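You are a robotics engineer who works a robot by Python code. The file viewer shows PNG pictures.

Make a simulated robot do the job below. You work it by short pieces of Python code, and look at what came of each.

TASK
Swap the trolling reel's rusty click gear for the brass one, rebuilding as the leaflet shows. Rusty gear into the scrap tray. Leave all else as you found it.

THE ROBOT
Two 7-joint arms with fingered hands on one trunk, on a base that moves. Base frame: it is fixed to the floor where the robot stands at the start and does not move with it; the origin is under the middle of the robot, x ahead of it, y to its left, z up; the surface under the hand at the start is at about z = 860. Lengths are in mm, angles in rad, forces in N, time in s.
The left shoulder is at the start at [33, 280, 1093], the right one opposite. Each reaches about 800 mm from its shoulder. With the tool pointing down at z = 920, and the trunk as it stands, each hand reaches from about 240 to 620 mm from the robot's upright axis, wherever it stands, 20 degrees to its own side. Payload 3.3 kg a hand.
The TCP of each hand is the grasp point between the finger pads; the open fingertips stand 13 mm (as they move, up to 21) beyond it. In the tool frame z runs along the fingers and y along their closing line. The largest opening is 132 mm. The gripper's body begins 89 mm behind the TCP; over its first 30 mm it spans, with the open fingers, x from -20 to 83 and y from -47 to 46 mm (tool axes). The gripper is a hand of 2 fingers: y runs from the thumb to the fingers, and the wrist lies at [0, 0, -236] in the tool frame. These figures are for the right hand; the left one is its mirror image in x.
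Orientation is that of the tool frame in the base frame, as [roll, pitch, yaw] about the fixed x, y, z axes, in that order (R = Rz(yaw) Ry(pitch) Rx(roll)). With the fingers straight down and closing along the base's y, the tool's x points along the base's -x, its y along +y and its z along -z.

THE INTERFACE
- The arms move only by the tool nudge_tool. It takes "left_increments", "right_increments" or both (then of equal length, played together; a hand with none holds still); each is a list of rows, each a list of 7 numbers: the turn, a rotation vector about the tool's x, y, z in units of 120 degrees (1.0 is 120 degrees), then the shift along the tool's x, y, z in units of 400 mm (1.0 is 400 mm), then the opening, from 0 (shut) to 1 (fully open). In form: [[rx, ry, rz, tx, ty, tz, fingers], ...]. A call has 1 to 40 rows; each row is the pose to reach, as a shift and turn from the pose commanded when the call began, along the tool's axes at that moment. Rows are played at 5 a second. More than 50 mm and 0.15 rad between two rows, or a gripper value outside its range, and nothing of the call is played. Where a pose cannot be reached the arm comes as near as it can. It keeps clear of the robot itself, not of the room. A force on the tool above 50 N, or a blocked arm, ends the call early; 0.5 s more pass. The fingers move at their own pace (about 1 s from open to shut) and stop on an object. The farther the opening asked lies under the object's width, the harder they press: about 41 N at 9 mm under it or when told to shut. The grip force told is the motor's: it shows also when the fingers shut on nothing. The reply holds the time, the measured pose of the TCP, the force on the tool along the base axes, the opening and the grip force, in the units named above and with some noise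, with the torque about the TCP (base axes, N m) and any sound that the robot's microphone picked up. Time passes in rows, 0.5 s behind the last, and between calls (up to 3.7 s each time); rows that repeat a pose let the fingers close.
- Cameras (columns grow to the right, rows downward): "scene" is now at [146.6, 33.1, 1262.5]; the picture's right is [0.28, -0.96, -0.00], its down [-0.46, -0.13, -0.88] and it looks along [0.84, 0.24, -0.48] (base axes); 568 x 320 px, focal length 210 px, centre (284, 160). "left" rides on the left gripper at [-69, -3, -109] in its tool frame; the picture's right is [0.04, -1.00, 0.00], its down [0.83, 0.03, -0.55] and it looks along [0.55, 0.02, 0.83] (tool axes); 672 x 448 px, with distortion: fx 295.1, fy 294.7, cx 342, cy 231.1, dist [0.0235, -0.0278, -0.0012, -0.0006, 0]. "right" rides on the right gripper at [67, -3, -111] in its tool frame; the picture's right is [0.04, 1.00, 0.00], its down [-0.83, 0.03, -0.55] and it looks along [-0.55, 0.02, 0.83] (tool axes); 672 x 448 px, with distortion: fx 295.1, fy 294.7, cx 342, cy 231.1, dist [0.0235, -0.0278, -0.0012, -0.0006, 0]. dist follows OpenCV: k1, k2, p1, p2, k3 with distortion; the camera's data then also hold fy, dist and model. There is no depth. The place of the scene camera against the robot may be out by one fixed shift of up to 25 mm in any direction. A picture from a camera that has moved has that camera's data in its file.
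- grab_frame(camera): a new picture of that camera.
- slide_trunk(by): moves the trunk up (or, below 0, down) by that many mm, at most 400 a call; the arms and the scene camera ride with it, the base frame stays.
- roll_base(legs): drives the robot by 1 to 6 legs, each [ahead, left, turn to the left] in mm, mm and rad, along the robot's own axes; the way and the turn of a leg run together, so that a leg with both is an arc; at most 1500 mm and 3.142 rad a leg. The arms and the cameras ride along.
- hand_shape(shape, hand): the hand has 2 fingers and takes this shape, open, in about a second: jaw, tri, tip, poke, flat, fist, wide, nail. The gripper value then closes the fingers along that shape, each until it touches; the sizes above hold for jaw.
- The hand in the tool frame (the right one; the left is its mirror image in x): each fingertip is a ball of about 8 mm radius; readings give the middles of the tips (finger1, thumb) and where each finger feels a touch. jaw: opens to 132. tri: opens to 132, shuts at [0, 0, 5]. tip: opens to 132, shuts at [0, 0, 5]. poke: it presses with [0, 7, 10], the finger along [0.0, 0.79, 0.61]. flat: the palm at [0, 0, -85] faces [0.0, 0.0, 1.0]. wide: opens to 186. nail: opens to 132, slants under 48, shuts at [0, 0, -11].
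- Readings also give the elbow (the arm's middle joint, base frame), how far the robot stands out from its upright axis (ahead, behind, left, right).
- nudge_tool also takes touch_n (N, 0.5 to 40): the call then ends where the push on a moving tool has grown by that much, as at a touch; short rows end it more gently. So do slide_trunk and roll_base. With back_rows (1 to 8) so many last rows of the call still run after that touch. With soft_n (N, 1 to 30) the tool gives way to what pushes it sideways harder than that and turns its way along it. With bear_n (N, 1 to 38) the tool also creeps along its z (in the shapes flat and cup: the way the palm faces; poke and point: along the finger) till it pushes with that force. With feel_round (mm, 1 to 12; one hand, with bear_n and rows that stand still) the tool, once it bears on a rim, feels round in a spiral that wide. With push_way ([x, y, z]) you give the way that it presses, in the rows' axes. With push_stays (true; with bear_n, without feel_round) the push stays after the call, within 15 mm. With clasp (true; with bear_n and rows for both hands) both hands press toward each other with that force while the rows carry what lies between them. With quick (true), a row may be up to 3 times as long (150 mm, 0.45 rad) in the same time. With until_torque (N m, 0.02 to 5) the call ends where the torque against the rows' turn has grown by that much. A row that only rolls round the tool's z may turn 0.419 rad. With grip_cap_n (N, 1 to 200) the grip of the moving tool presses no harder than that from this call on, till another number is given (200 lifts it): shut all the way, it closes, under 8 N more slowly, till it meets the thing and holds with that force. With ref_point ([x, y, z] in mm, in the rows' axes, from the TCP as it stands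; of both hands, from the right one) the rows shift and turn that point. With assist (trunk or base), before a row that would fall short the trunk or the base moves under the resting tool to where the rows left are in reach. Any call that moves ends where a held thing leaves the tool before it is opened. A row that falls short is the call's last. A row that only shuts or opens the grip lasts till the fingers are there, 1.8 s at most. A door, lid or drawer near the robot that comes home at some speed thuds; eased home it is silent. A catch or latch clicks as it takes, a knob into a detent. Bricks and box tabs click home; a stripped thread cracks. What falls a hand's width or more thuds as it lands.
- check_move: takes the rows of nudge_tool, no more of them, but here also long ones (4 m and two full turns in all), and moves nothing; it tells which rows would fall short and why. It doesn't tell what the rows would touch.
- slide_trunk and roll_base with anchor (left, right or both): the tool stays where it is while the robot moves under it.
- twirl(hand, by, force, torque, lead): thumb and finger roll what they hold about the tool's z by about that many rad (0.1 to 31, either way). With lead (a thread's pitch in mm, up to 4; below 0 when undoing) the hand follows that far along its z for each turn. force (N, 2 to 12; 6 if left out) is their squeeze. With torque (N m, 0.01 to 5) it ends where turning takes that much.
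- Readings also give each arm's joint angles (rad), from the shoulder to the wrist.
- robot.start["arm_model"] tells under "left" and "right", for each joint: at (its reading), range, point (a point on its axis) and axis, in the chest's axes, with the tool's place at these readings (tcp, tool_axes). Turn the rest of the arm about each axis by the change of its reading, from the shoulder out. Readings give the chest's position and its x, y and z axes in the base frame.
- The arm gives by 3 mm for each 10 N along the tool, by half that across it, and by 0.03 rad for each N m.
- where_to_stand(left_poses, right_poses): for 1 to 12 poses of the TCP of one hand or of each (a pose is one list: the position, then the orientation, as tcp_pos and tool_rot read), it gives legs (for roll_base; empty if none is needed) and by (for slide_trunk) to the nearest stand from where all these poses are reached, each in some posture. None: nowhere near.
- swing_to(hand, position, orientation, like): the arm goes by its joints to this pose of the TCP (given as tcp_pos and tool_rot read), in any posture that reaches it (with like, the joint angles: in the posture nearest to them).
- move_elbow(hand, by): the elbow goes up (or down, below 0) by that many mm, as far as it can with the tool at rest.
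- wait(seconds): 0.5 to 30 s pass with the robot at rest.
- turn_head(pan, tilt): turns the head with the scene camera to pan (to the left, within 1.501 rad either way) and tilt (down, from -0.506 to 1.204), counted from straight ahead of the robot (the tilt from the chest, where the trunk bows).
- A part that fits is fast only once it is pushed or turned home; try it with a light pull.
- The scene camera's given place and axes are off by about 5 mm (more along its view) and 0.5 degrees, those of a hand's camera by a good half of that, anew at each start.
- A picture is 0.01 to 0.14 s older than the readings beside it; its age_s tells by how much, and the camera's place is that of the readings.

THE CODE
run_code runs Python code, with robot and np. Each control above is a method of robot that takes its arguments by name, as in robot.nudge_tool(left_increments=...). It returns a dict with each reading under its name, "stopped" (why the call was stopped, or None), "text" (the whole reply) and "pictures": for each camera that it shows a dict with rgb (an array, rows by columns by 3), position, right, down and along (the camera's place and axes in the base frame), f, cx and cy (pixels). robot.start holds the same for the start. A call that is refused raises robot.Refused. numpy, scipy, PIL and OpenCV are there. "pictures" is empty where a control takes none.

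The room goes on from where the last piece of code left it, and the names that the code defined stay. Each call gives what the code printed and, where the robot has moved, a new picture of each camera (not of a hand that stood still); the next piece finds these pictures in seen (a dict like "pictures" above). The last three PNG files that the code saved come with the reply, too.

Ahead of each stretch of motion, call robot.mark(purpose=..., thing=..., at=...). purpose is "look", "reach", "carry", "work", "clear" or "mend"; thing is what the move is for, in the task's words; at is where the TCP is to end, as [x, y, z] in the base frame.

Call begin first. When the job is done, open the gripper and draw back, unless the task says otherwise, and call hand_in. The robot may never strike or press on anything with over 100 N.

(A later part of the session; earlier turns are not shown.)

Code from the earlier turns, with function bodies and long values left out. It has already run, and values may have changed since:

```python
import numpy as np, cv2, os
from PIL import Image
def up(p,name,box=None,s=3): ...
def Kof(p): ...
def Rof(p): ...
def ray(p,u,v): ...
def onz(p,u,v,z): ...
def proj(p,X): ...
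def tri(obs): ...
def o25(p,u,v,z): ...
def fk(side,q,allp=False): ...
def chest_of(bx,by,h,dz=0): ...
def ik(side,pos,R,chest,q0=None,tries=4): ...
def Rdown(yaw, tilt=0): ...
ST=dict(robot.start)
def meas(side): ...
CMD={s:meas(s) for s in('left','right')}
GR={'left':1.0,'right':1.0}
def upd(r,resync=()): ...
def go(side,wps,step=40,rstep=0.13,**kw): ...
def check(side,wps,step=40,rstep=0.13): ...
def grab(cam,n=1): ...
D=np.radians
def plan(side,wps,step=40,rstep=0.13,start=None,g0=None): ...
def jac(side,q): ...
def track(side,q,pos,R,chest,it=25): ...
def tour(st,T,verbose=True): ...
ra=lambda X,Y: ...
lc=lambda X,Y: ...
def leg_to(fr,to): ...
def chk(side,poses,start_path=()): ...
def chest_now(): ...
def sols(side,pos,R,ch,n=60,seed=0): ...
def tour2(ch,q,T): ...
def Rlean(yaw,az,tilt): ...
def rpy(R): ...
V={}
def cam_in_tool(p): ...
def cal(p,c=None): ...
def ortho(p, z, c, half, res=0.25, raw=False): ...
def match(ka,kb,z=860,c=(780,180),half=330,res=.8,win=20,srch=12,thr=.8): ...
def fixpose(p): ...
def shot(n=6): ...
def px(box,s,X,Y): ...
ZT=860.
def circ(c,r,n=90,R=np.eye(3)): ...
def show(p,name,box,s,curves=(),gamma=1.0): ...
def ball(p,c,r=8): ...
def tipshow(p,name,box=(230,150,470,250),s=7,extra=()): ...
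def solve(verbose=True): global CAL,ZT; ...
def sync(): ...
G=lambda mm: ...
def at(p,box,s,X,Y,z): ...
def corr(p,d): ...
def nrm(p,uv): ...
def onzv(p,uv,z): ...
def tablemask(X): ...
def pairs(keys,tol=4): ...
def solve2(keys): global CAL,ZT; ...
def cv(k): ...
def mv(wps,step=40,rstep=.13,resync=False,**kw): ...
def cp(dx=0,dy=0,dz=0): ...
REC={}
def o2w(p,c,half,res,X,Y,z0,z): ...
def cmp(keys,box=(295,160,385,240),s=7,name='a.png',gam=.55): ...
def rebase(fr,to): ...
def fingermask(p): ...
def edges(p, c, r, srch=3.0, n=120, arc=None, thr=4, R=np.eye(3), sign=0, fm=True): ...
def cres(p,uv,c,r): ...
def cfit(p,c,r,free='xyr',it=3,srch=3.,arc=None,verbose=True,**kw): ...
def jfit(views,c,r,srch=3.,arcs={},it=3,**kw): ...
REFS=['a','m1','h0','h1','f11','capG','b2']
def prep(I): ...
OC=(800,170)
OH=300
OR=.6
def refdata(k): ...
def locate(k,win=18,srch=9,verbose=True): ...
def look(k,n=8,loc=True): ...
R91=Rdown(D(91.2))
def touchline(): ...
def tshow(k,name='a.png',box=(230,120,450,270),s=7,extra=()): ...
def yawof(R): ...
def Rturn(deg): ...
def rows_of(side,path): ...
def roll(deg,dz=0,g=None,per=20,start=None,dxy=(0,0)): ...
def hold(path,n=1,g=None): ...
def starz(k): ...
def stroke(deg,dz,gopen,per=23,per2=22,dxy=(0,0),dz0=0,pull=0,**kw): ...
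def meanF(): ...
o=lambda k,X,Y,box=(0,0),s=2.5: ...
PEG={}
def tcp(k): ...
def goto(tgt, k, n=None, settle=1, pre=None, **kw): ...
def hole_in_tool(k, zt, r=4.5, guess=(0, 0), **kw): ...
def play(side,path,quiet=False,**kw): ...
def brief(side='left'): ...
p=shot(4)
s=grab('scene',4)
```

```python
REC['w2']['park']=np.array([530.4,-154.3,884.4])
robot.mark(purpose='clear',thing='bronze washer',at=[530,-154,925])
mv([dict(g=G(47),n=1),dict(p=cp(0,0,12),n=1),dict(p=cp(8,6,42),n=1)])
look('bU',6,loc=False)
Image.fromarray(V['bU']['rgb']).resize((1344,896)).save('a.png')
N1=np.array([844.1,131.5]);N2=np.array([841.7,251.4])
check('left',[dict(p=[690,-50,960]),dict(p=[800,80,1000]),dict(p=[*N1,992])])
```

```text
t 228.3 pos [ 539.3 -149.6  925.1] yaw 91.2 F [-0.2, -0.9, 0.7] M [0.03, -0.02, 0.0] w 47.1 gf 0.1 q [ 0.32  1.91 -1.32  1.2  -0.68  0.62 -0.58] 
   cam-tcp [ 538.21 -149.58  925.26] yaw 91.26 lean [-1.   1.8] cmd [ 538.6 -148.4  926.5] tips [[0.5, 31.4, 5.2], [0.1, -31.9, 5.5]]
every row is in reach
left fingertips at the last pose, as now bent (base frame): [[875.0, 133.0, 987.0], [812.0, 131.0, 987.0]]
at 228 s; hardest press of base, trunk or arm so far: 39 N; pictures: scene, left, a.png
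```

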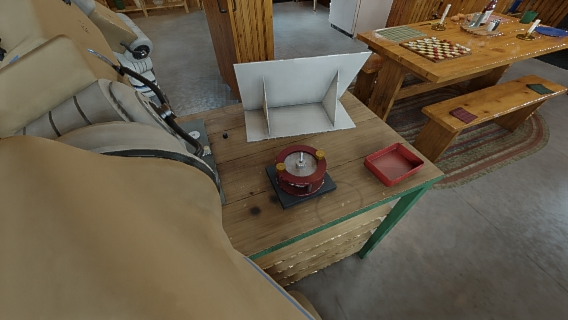

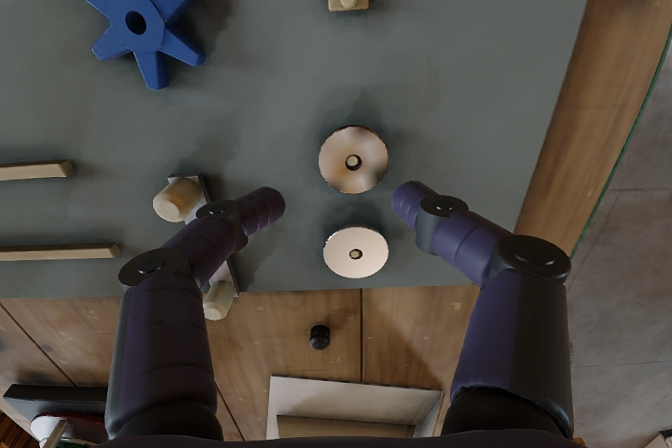

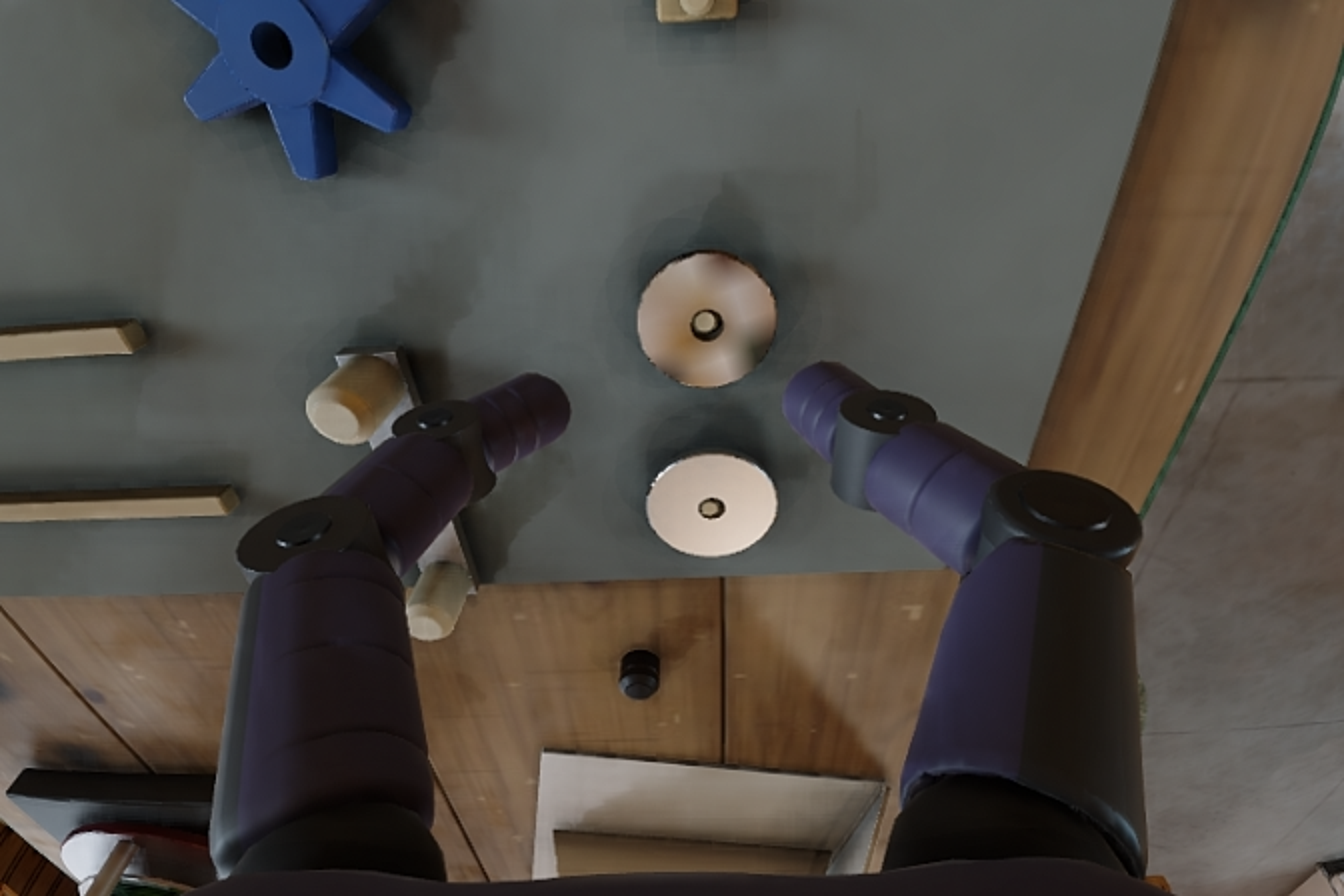

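```python
robot.mark(purpose='reach',thing='knurled nut (near)',at=[*N1,957.5])
mv([dict(p=[690,-50,960]),dict(p=[800,80,1000]),dict(p=[*N1,990])],step=45)
r=robot.hand_shape(shape='tip',hand='left'); upd(r); GR['left']=1.0; brief()
print(r['text'])
p=look('n1')
c1,r1,uv=cfit(p,[*N1,957],12.5,'xyr')
Image.fromarray(V['n1']['rgb']).resize((1344,896),Image.BICUBIC).save('a.png')
u=proj(p,[[*N1,957]])[0].round().astype(int)
show(p,'b.png',(u[0]-60,u[1]-50,u[0]+60,u[1]+50),8,[(uv,(0,255,0))],gamma=.7);
```

```text
t 231.0 pos [844.2 130.8 988.9] yaw 91.3 F [0.2, -0.1, 0.6] M [-0.01, -0.01, 0.04] w 47.1 gf 0.1 q [-0.56  2.21  0.35  2.34 -1.    0.17  0.88] 
   cam-tcp [844.09 130.03 990.02] yaw 91.36 lean [-3.7 -4.5] cmd [844.1 131.5 990. ] tips [[0.5, 31.4, 5.2], [0.1, -31.9, 5.5]]
t 231.9 pos [843.7 131.2 989.2] yaw 91.2 F [0.1, 0.4, -0.6] M [-0.02, 0.02, -0.02] w 131.0 gf 0.0 q [-0.55  2.2   0.35  2.33 -0.99  0.17  0.88] 
clock: 231.9
left_tcp_pos: [843.7, 131.2, 989.2]
left_tool_rot: [3.142, -0.001, 1.591]
left_wrist_force: [0.1, 0.4, -0.6]
left_moment: [-0.02, 0.02, -0.02]
left_gripper_width: 131.0
left_finger_force: 0.0
left_shape: tip
left_fingertips: [[0.6, 72.5, 5.9], [0.2, -74.0, 4.3]]
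left_joint angles: [-0.552, 2.204, 0.351, 2.334, -0.991, 0.173, 0.876]
left_elbow: [760.9, -27.5, 1399.2]
right_tcp_pos: [1288.8, 372.8, 1206.1]
right_tool_rot: [-3.136, -0.005, -1.319]
right_wrist_force: [-0.7, -0.3, -0.3]
right_moment: [0.0, -0.01, -0.02]
right_gripper_width: 132.0
right_finger_force: 0.1
right_shape: jaw
right_fingertips: [[0.2, 74.4, 4.2], [-0.3, -73.7, 4.6]]
right_joint angles: [2.44, -0.072, -2.068, 1.196, -1.471, 0.986, 1.087]
right_elbow: [1463.7, 235.3, 1470.9]
trunk travel left (down, up): [-543.0, 218.0]
robot x, y, heading: [1290.8, -36.2, 1.824]
stands out: [446.0, 309.0, 587.0, 336.0]
chest position: [1285.7, -31.1, 1260.1]
chest axes: [[-0.2479, 0.9687, -0.0147], [-0.9688, -0.248, -0.0018], [-0.0054, 0.0138, 0.9999]]
head pan, tilt: [0.948, 0.848]
hardest press of base, trunk or arm so far: 39 N
stops so far: 1
loc n1 n 93 tcp [843.47 131.25 989.68] yaw 91.30 lean [-1.5  1.5] d [ 0.1 -0.3 -0.3  0.7 -0.2 -0.6] sd [0.18 0.13 0.17] res 0.16
fit {'x': 844.03, 'y': 131.58, 'z': 957.0, 'r': 12.36} n 119 mad 0.13
at 232 s; hardest press of base, trunk or arm so far: 39 N; pictures: scene, left, a.png, b.png
```

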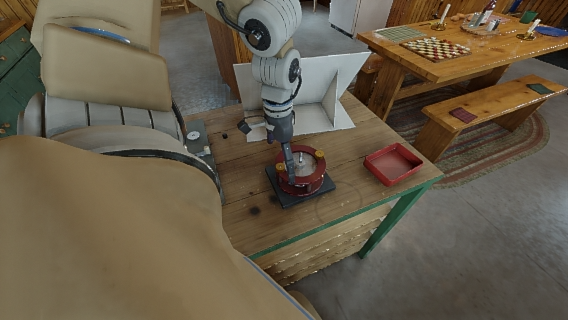

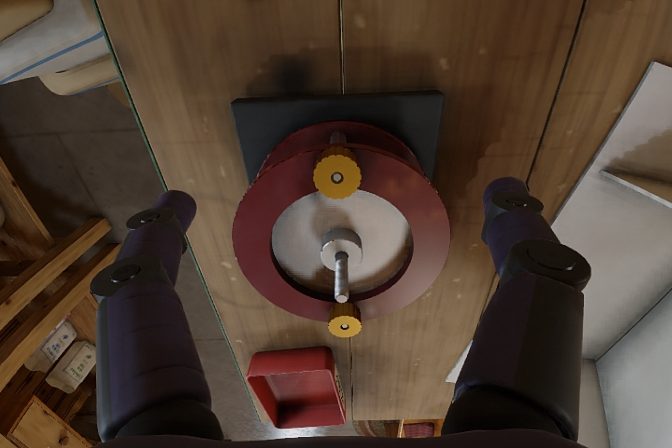

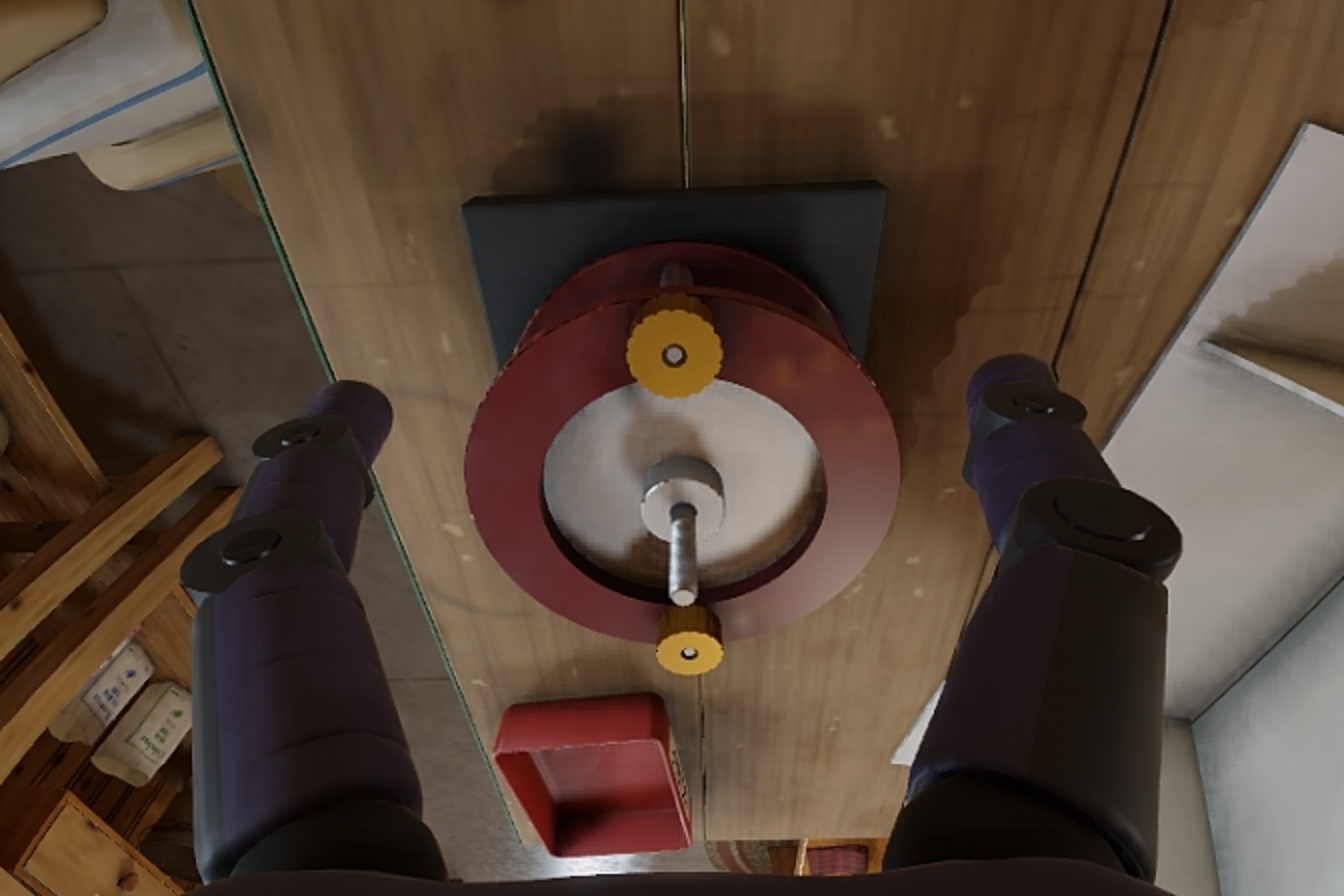

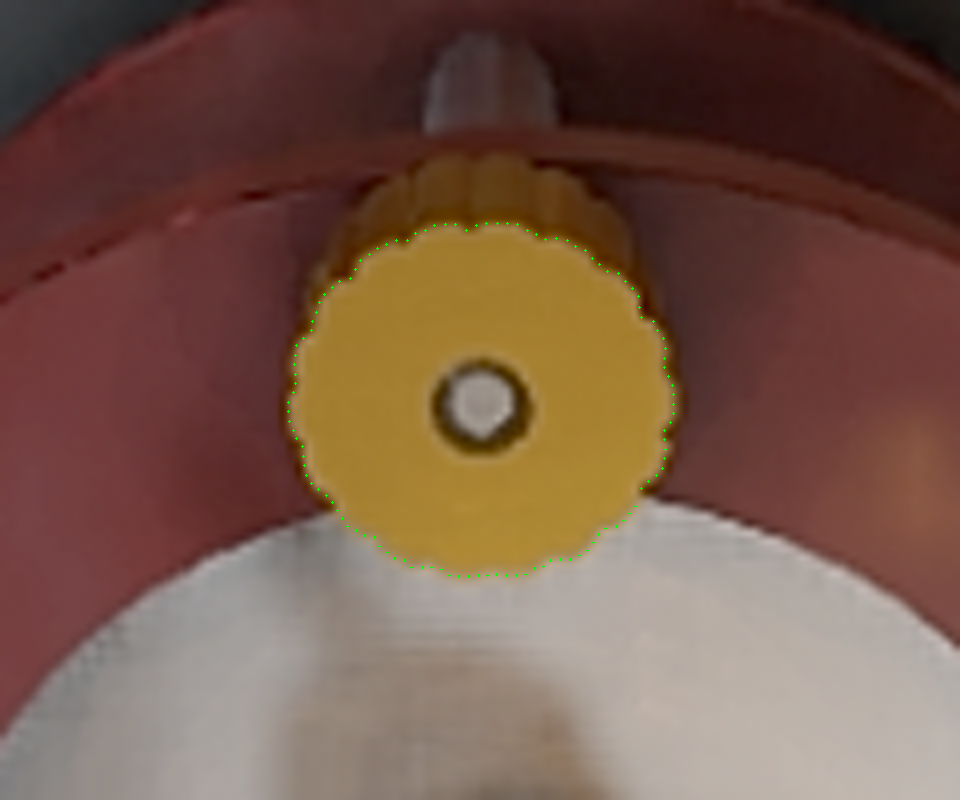

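```python
N1=np.array([844.03,131.55])
d=np.array([*N1,957.8])-tcp('n1'); print(d)
mv([dict(p=cp(d[0],d[1],-8),g=G(60),n=3),dict(p=cp(d[0],d[1],-22),g=G(36),n=2),dict(p=cp(*d),n=2),dict(n=1)])
p=look('n1G')
c1,r1,uv=cfit(p,[*N1,957],12.4,'xyr')
tshow('n1G','a.png');
```

```text
[  0.563   0.303 -31.882]
t 234.0 pos [844.9 132.2 957.5] yaw 91.3 F [-0.2, -0.5, -0.2] M [0.02, 0.0, 0.02] w 40.5 gf 4.9 q [-0.68  2.21  0.35  2.3  -0.93  0.07  0.86] 
   cam-tcp [844.13 132.49 958.07] yaw 91.33 lean [-0.9  0.6] cmd [844.66 131.8  958.12] tips [[-0.1, 25.8, 4.9], [-0.7, -30.5, 4.8]]
loc n1G n 70 tcp [844.41 133.05 958.49] yaw 91.31 lean [-0.9  1.1] d [ 0.3  0.6  0.4  0.6 -0.  -0.4] sd [0.17 0.1  0.14] res 0.18
fit {'x': 844.17, 'y': 131.68, 'z': 957.0, 'r': 12.38} n 120 mad 0.11
at 234 s; hardest press of base, trunk or arm so far: 39 N; pictures: scene, left, a.png
```

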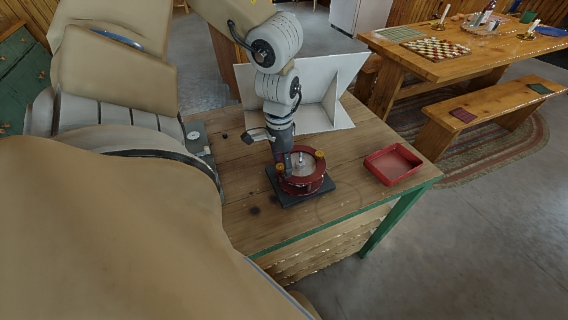

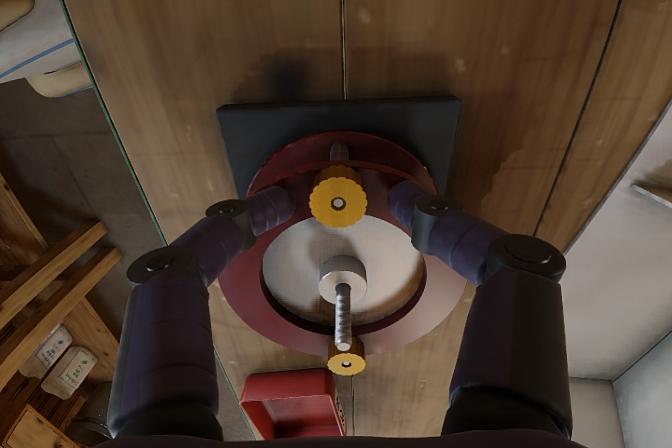

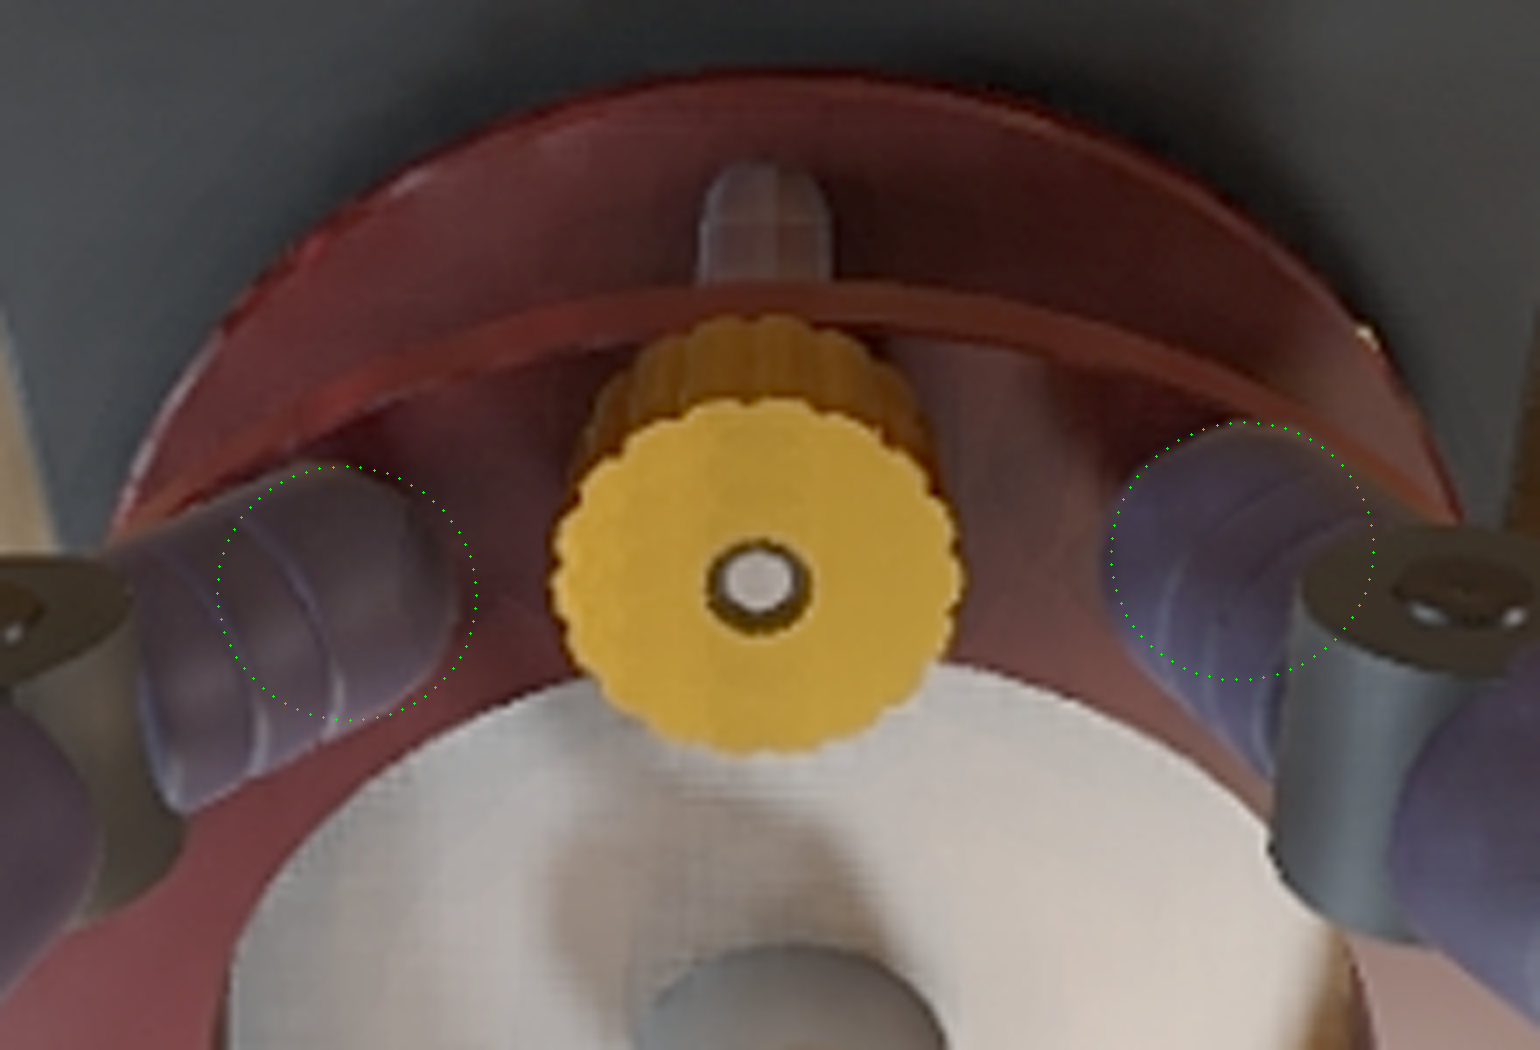

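```python
goto([844.15,131.65,957.8],'n1G',g=G(32),settle=0,grip_cap_n=20)
robot.mark(purpose='work',thing='knurled nut (near)',at=[*N1,959])
r=robot.twirl(hand='left',by=-6.3,force=8,lead=-1.0); upd(r); print(r['text'])
p=look('n1T')
tshow('n1T','a.png');
```

```text
t 234.7 pos [845.5 130.8 957.2] yaw 91.2 F [-0.3, 1.1, 1.0] M [-0.06, 0.02, 0.0] w 28.8 gf 0.1 q [-0.68  2.2   0.35  2.31 -0.93  0.06  0.86] 
   cam-tcp [844.58 132.17 957.19] yaw 91.32 lean [-0.6  2.3] cmd [844.4  130.4  957.43] tips [[-0.7, 19.6, 3.8], [-0.1, -21.8, 4.9]]
clock: 273.2
left_tcp_pos: [845.3, 131.1, 960.0]
left_tool_rot: [-3.141, 0.006, 1.614]
left_wrist_force: [0.3, 0.0, 0.9]
left_mean force: [-0.24, -0.67, 0.48]
left_moment: [-0.01, 0.0, 0.0]
left_gripper_width: 22.6
left_finger_force: 0.0
left_shape: tip
left_fingertips: [[-0.2, 19.3, 5.0], [0.8, -19.5, 5.2]]
left_touch: [[0.0, 11.5, 5.5], [-0.3, -12.4, 5.1]]
left_joint angles: [-0.648, 2.262, 0.276, 2.309, -0.86, 0.089, 0.892]
left_elbow: [765.3, -5.0, 1394.8]
right_tcp_pos: [1289.1, 373.2, 1206.6]
right_tool_rot: [-3.136, -0.004, -1.32]
right_wrist_force: [0.3, 0.5, 0.4]
right_mean force: [0.04, 0.19, -0.1]
right_moment: [0.02, 0.0, 0.0]
right_gripper_width: 132.0
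right_finger_force: 0.1
right_shape: jaw
right_fingertips: [[0.2, 74.4, 4.2], [-0.3, -73.7, 4.6]]
right_joint angles: [2.44, -0.072, -2.068, 1.197, -1.471, 0.986, 1.087]
right_elbow: [1460.6, 234.5, 1473.2]
trunk travel left (down, up): [-543.0, 218.0]
robot x, y, heading: [1290.8, -36.2, 1.824]
stands out: [446.0, 309.0, 578.0, 336.0]
chest position: [1285.6, -31.1, 1261.2]
chest axes: [[-0.2479, 0.9687, -0.0148], [-0.9688, -0.248, -0.0017], [-0.0053, 0.0139, 0.9999]]
head pan, tilt: [0.948, 0.848]
hardest press of base, trunk or arm so far: 39 N
stops so far: 1
fingers rolled: -6.301
strokes: 6
loc n1T n 70 tcp [844.23 130.98 960.37] yaw 92.59 lean [ 1.  -5.6] d [-0.6 -0.6  0.1  0.5  1.4  0.4] sd [0.19 0.11 0.15] res 0.18
at 273 s; hardest press of base, trunk or arm so far: 39 N; pictures: scene, left, a.png
```

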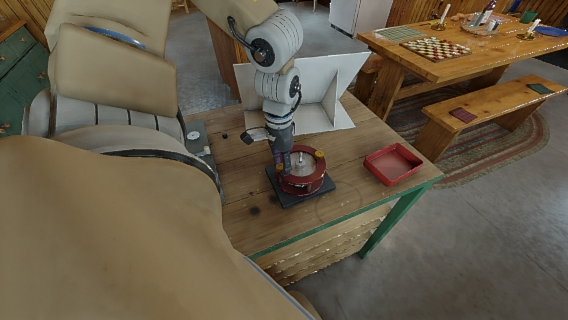

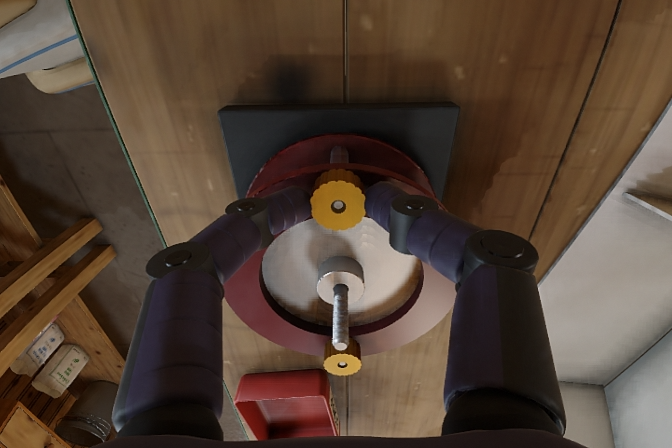

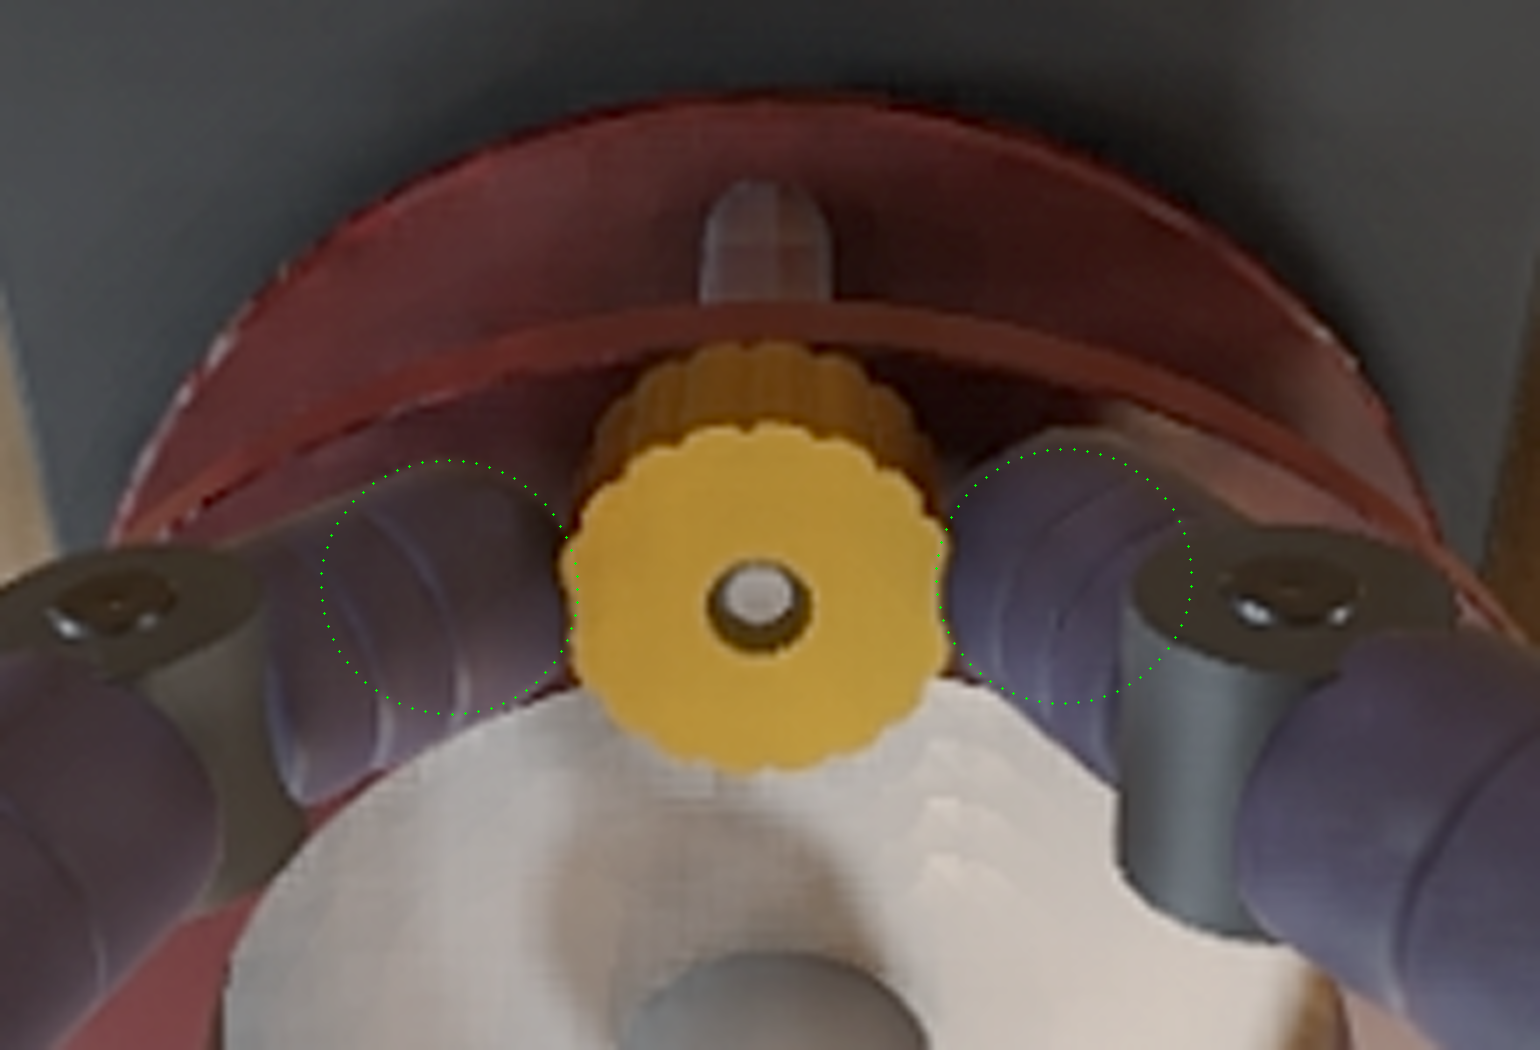

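```python
def nutz(k,xy,z0,arc=[(40,140),(220,320)],r=12.38):
    p=cv(k)
    c,_,uv=cfit(p,[*xy,z0],r,'z',arc=arc,verbose=False)
    c2,r2,uv2=cfit(p,[*xy,c[2]],r,'xyz',verbose=False)
    print(k,'z(known xy) %.2f'%c[2],'free',c2.round(2),'n',len(uv),len(uv2)); return c[2]
for k in['n1','n1G','n1T']: nutz(k,[844.12,131.62],957.5)
print(robot.start['arm_model']['left'] if False else '')
print([l for l in ST['text'].split('\n') if 'allow' in l], ST.get("left joints allow a turn about the tool's z of"))
print(CMD['left'], meas('left'))
```

```text
n1 z(known xy) 956.86 free [844.03 131.65 956.84] n 68 119
n1G z(known xy) 957.09 free [844.17 131.65 957.05] n 68 120
n1T z(known xy) 957.80 free [844.01 131.75 957.6 ] n 67 98

[] [3.84, -2.094]
(array([844.402, 130.403, 957.432]), array([[-0.021,  1.   ,  0.   ],
       [ 1.   ,  0.021,  0.   ],
       [ 0.   ,  0.   , -1.   ]])) (array([845.3, 131.1, 960. ]), array([[-0.043,  0.999, -0.   ],
       [ 0.999,  0.043, -0.006],
       [-0.006, -0.001, -1.   ]]))
at 273 s; hardest press of base, trunk or arm so far: 39 N; pictures: none, as the robot has not moved
```

```python
CMD['left']=(V['n1T']['tcp'].copy(),V['n1T']['R'].copy()); GR['left']=G(23)
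def nstroke(tgt,k,yaw0,yaw1,dz,gopen=G(33),per=23,per2=22,nclose=1,**kw):
    # open, roll to yaw0 while moving so that located pose k becomes tgt, shut, roll to yaw1 rising dz
    p0,R0=CMD['left']; y=np.degrees(np.arctan2(R0[1,0],R0[0,0])); y=YAW[0]+((y-YAW[0]+180)%360-180)
    d=np.array(tgt)-tcp(k); n=max(1,int(np.ceil(abs(yaw0-y)/per)))
    a=[(p0,Rdown(D(y)),gopen)]+[(p0+d*min(1,2*i/n),Rdown(D(y+(yaw0-y)*i/n)),gopen) for i in range(1,n+1)]
    a=hold(a,nclose,0); m=int(np.ceil(abs(yaw1-yaw0)/per2))
    a+=[(p0+d+[0,0,dz*i/m],Rdown(D(yaw0+(yaw1-yaw0)*i/m)),0) for i in range(1,m+1)]
    if len(a)<40: a=hold(a,1)
    r=play('left',a,**kw); YAW[0]=yaw1; return r
YAW=[92.6]
NC1=np.array([844.1,131.65])
nstroke([*NC1,958.3],'n1T',-90,200,2.2,grip_cap_n=9); touchline()
look('n1a'); nutz('n1a',NC1,958.5,arc=None)
tshow('n1a','a.png');
```

```text
t 278.9 pos [845.3 131.  959.6] yaw -159.7 F [2.7, -0.8, -2.8] M [-0.03, -0.01, -0.05] w 19.6 gf 9.1 q [-0.66  2.22  0.32  2.31 -0.91  0.08  2.76] 
['left_touch: [[1.3, 12.9, 5.4], [-1.0, -11.8, 4.7]]']
loc n1a n 94 tcp [844.37 131.11 959.86] yaw 200.22 lean [ 3.  -0.7] d [-0.3  0.6  0.5  0.2  1.2 -0.2] sd [0.14 0.18 0.28] res 0.19
n1a z(known xy) 958.92 free [843.89 131.65 958.56] n 76 77
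at 279 s; hardest press of base, trunk or arm so far: 39 N; pictures: scene, left, a.png
```

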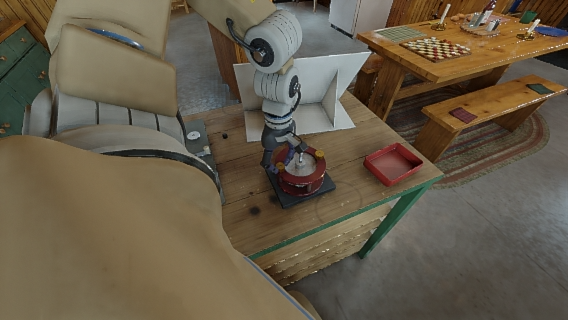

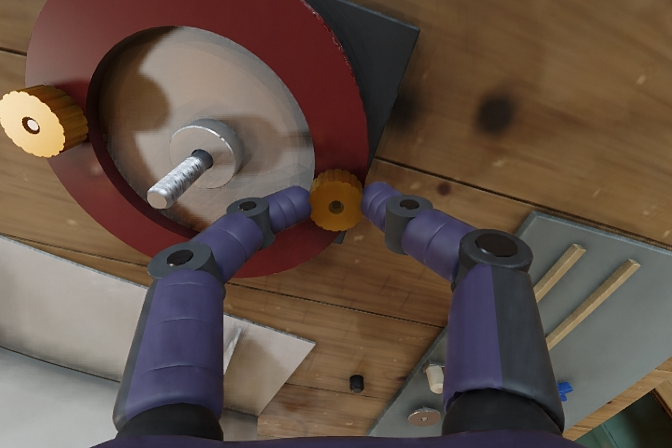

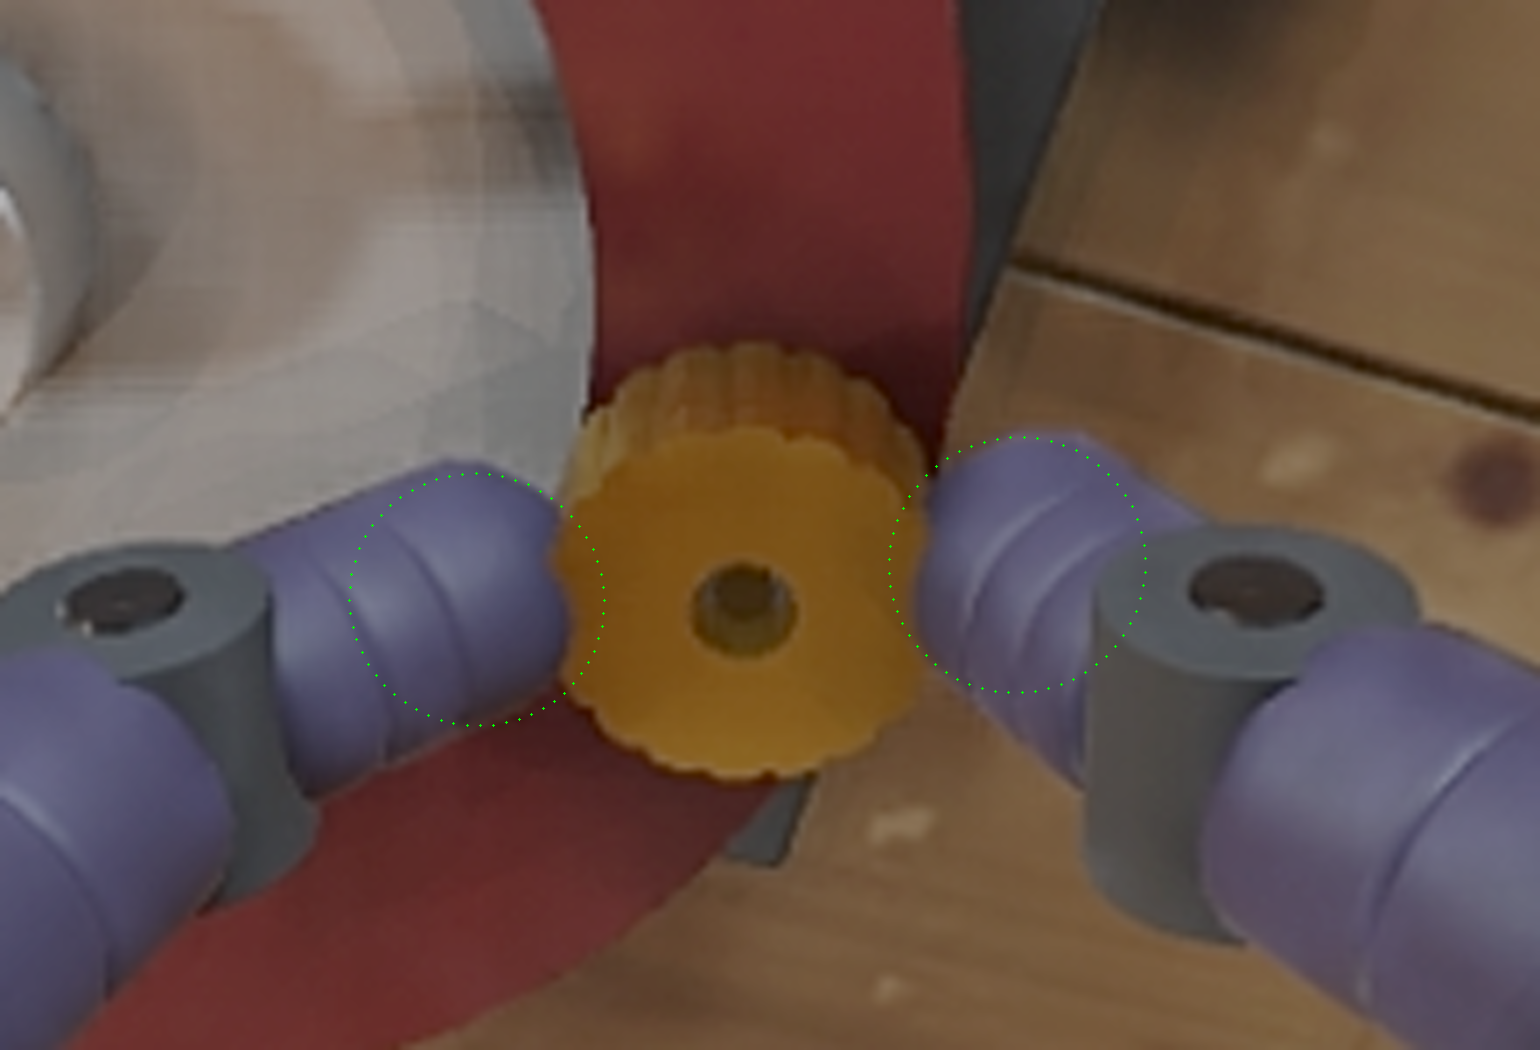

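```python
nstroke([*NC1,958.9],'n1a',-90,200,2.5); touchline()
look('n1b'); nutz('n1b',NC1,959.7,arc=None)
tshow('n1b','a.png');
```

```text
t 287.0 pos [844.7 130.3 961.3] yaw -159.7 F [1.9, -1.3, -3.0] M [0.04, 0.02, -0.04] w 17.1 gf 9.3 q [-0.66  2.23  0.32  2.31 -0.9   0.08  2.77] 
['left_touch: [[0.2, 11.9, 5.2], [-0.3, -11.8, 5.3]]']
loc n1b n 93 tcp [843.77 131.72 961.04] yaw 200.40 lean [-1.3 -1.7] d [ 0.1  1.8  0.5 -0.5 -0.9  0.1] sd [0.14 0.19 0.29] res 0.20
n1b z(known xy) 959.93 free [843.69 131.68 959.31] n 75 74
at 287 s; hardest press of base, trunk or arm so far: 39 N; pictures: scene, a.png
```

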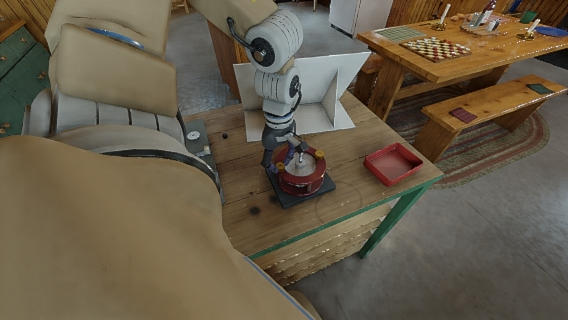

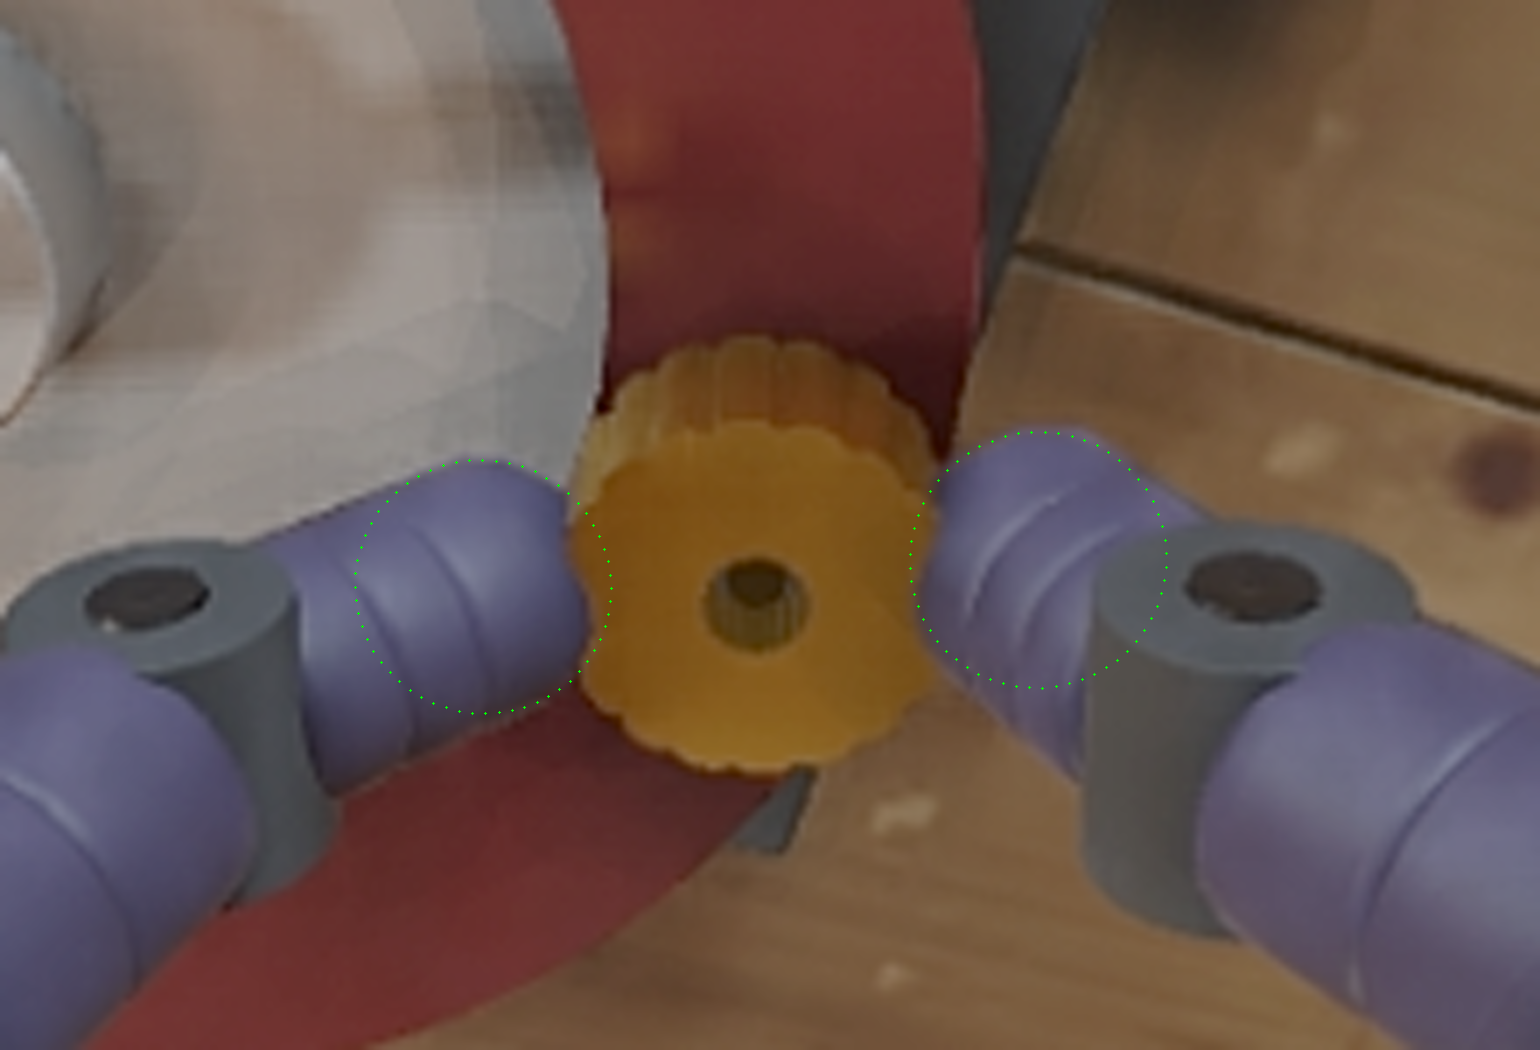

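```python
nstroke([*NC1,959.4],'n1b',-90,200,2.6); touchline()
look('n1c'); nutz('n1c',NC1,960.7,arc=None)
tshow('n1c','a.png');
```

```text
t 295.5 pos [843.3 130.7 963.5] yaw -159.6 F [1.1, 0.1, -0.8] M [0.0, -0.05, 0.0] w 20.8 gf 9.0 q [-0.65  2.23  0.31  2.31 -0.91  0.09  2.77] 
['left_touch: [[-0.2, 11.8, 5.1], [-0.1, -13.2, 4.4]]']
loc n1c n 104 tcp [843.13 131.92 963.32] yaw 200.41 lean [-2.  -1.2] d [-1.1  1.   0.6  0.3  0.8 -0.6] sd [0.12 0.16 0.15] res 0.23
n1c z(known xy) 963.63 free [842.26 131.36 960.9 ] n 62 79
at 295 s; hardest press of base, trunk or arm so far: 39 N; pictures: scene, left, a.png
```

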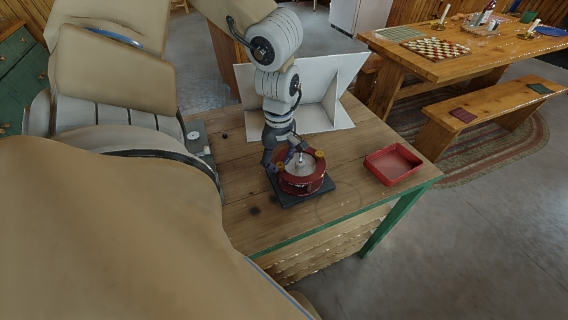

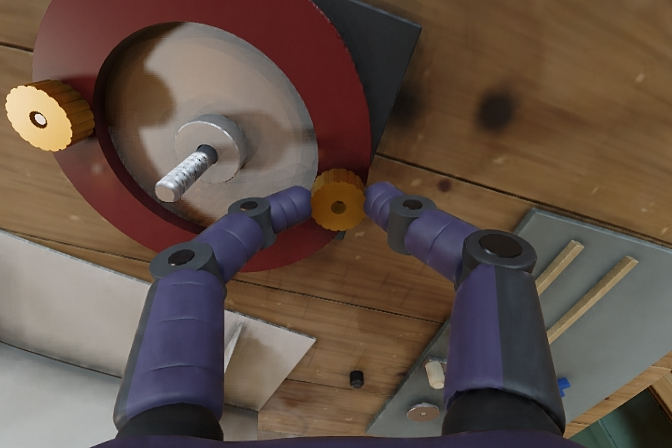

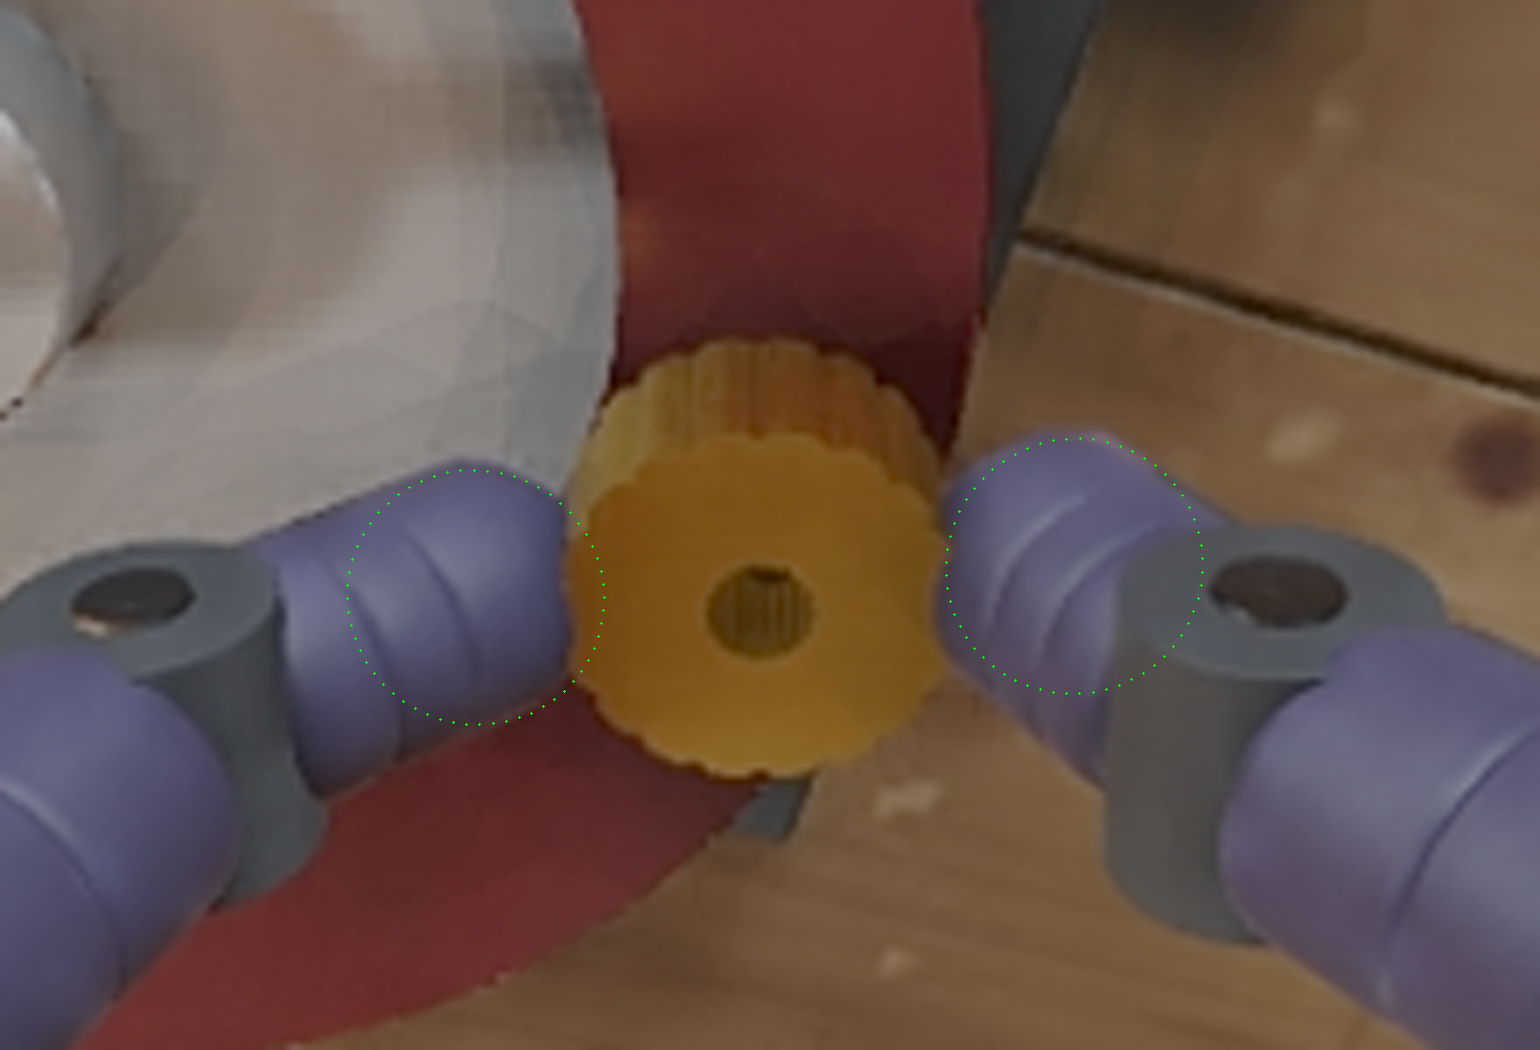

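```python
robot.mark(purpose='carry',thing='knurled nut (near)',at=[870,40,875])
mv([dict(p=cp(1,-.3,3),n=1),dict(p=cp(1,-.3,20),n=3)],grip_cap_n=7)
look('n1L',6); tshow('n1L','a.png')
check('left',[dict(p=[862,70,975],R=Rdown(D(145))),dict(p=[870,40,895],R=R91)])
```

```text
t 296.5 pos [845.7 131.3 982.2] yaw -159.9 F [0.0, -0.2, -0.7] M [0.02, 0.0, -0.01] w 20.4 gf 6.9 q [-0.57  2.24  0.32  2.33 -0.94  0.15  2.78] 
   cam-tcp [844.6  130.58 983.12] yaw -159.85 lean [-3.7 -1.8] cmd [845.73 132.41 982.94] tips [[0.2, 17.6, 4.3], [0.0, -20.1, 5.0]]
loc n1L n 101 tcp [844.73 131.6  982.81] yaw 200.13 lean [-4.  -0.2] d [ 0.1  1.  -0.3  1.6  0.3 -0.4] sd [0.13 0.19 0.15] res 0.21
left hand would fall short: row 7, 8, 9, 10, 11, 12, 13, 14, 15 (row 7: joint 2, 4 at its end (1 is at the shoulder); short by 4.0 mm and 0.052 rad; another posture of the arm reaches the last pose; with assist the robot looks for a place from which the rows are in reach)
left fingertips at the last pose, as now bent (base frame): [[887.0, 39.0, 890.0], [850.0, 38.0, 890.0]]
at 297 s; hardest press of base, trunk or arm so far: 39 N; pictures: scene, left, a.png
```

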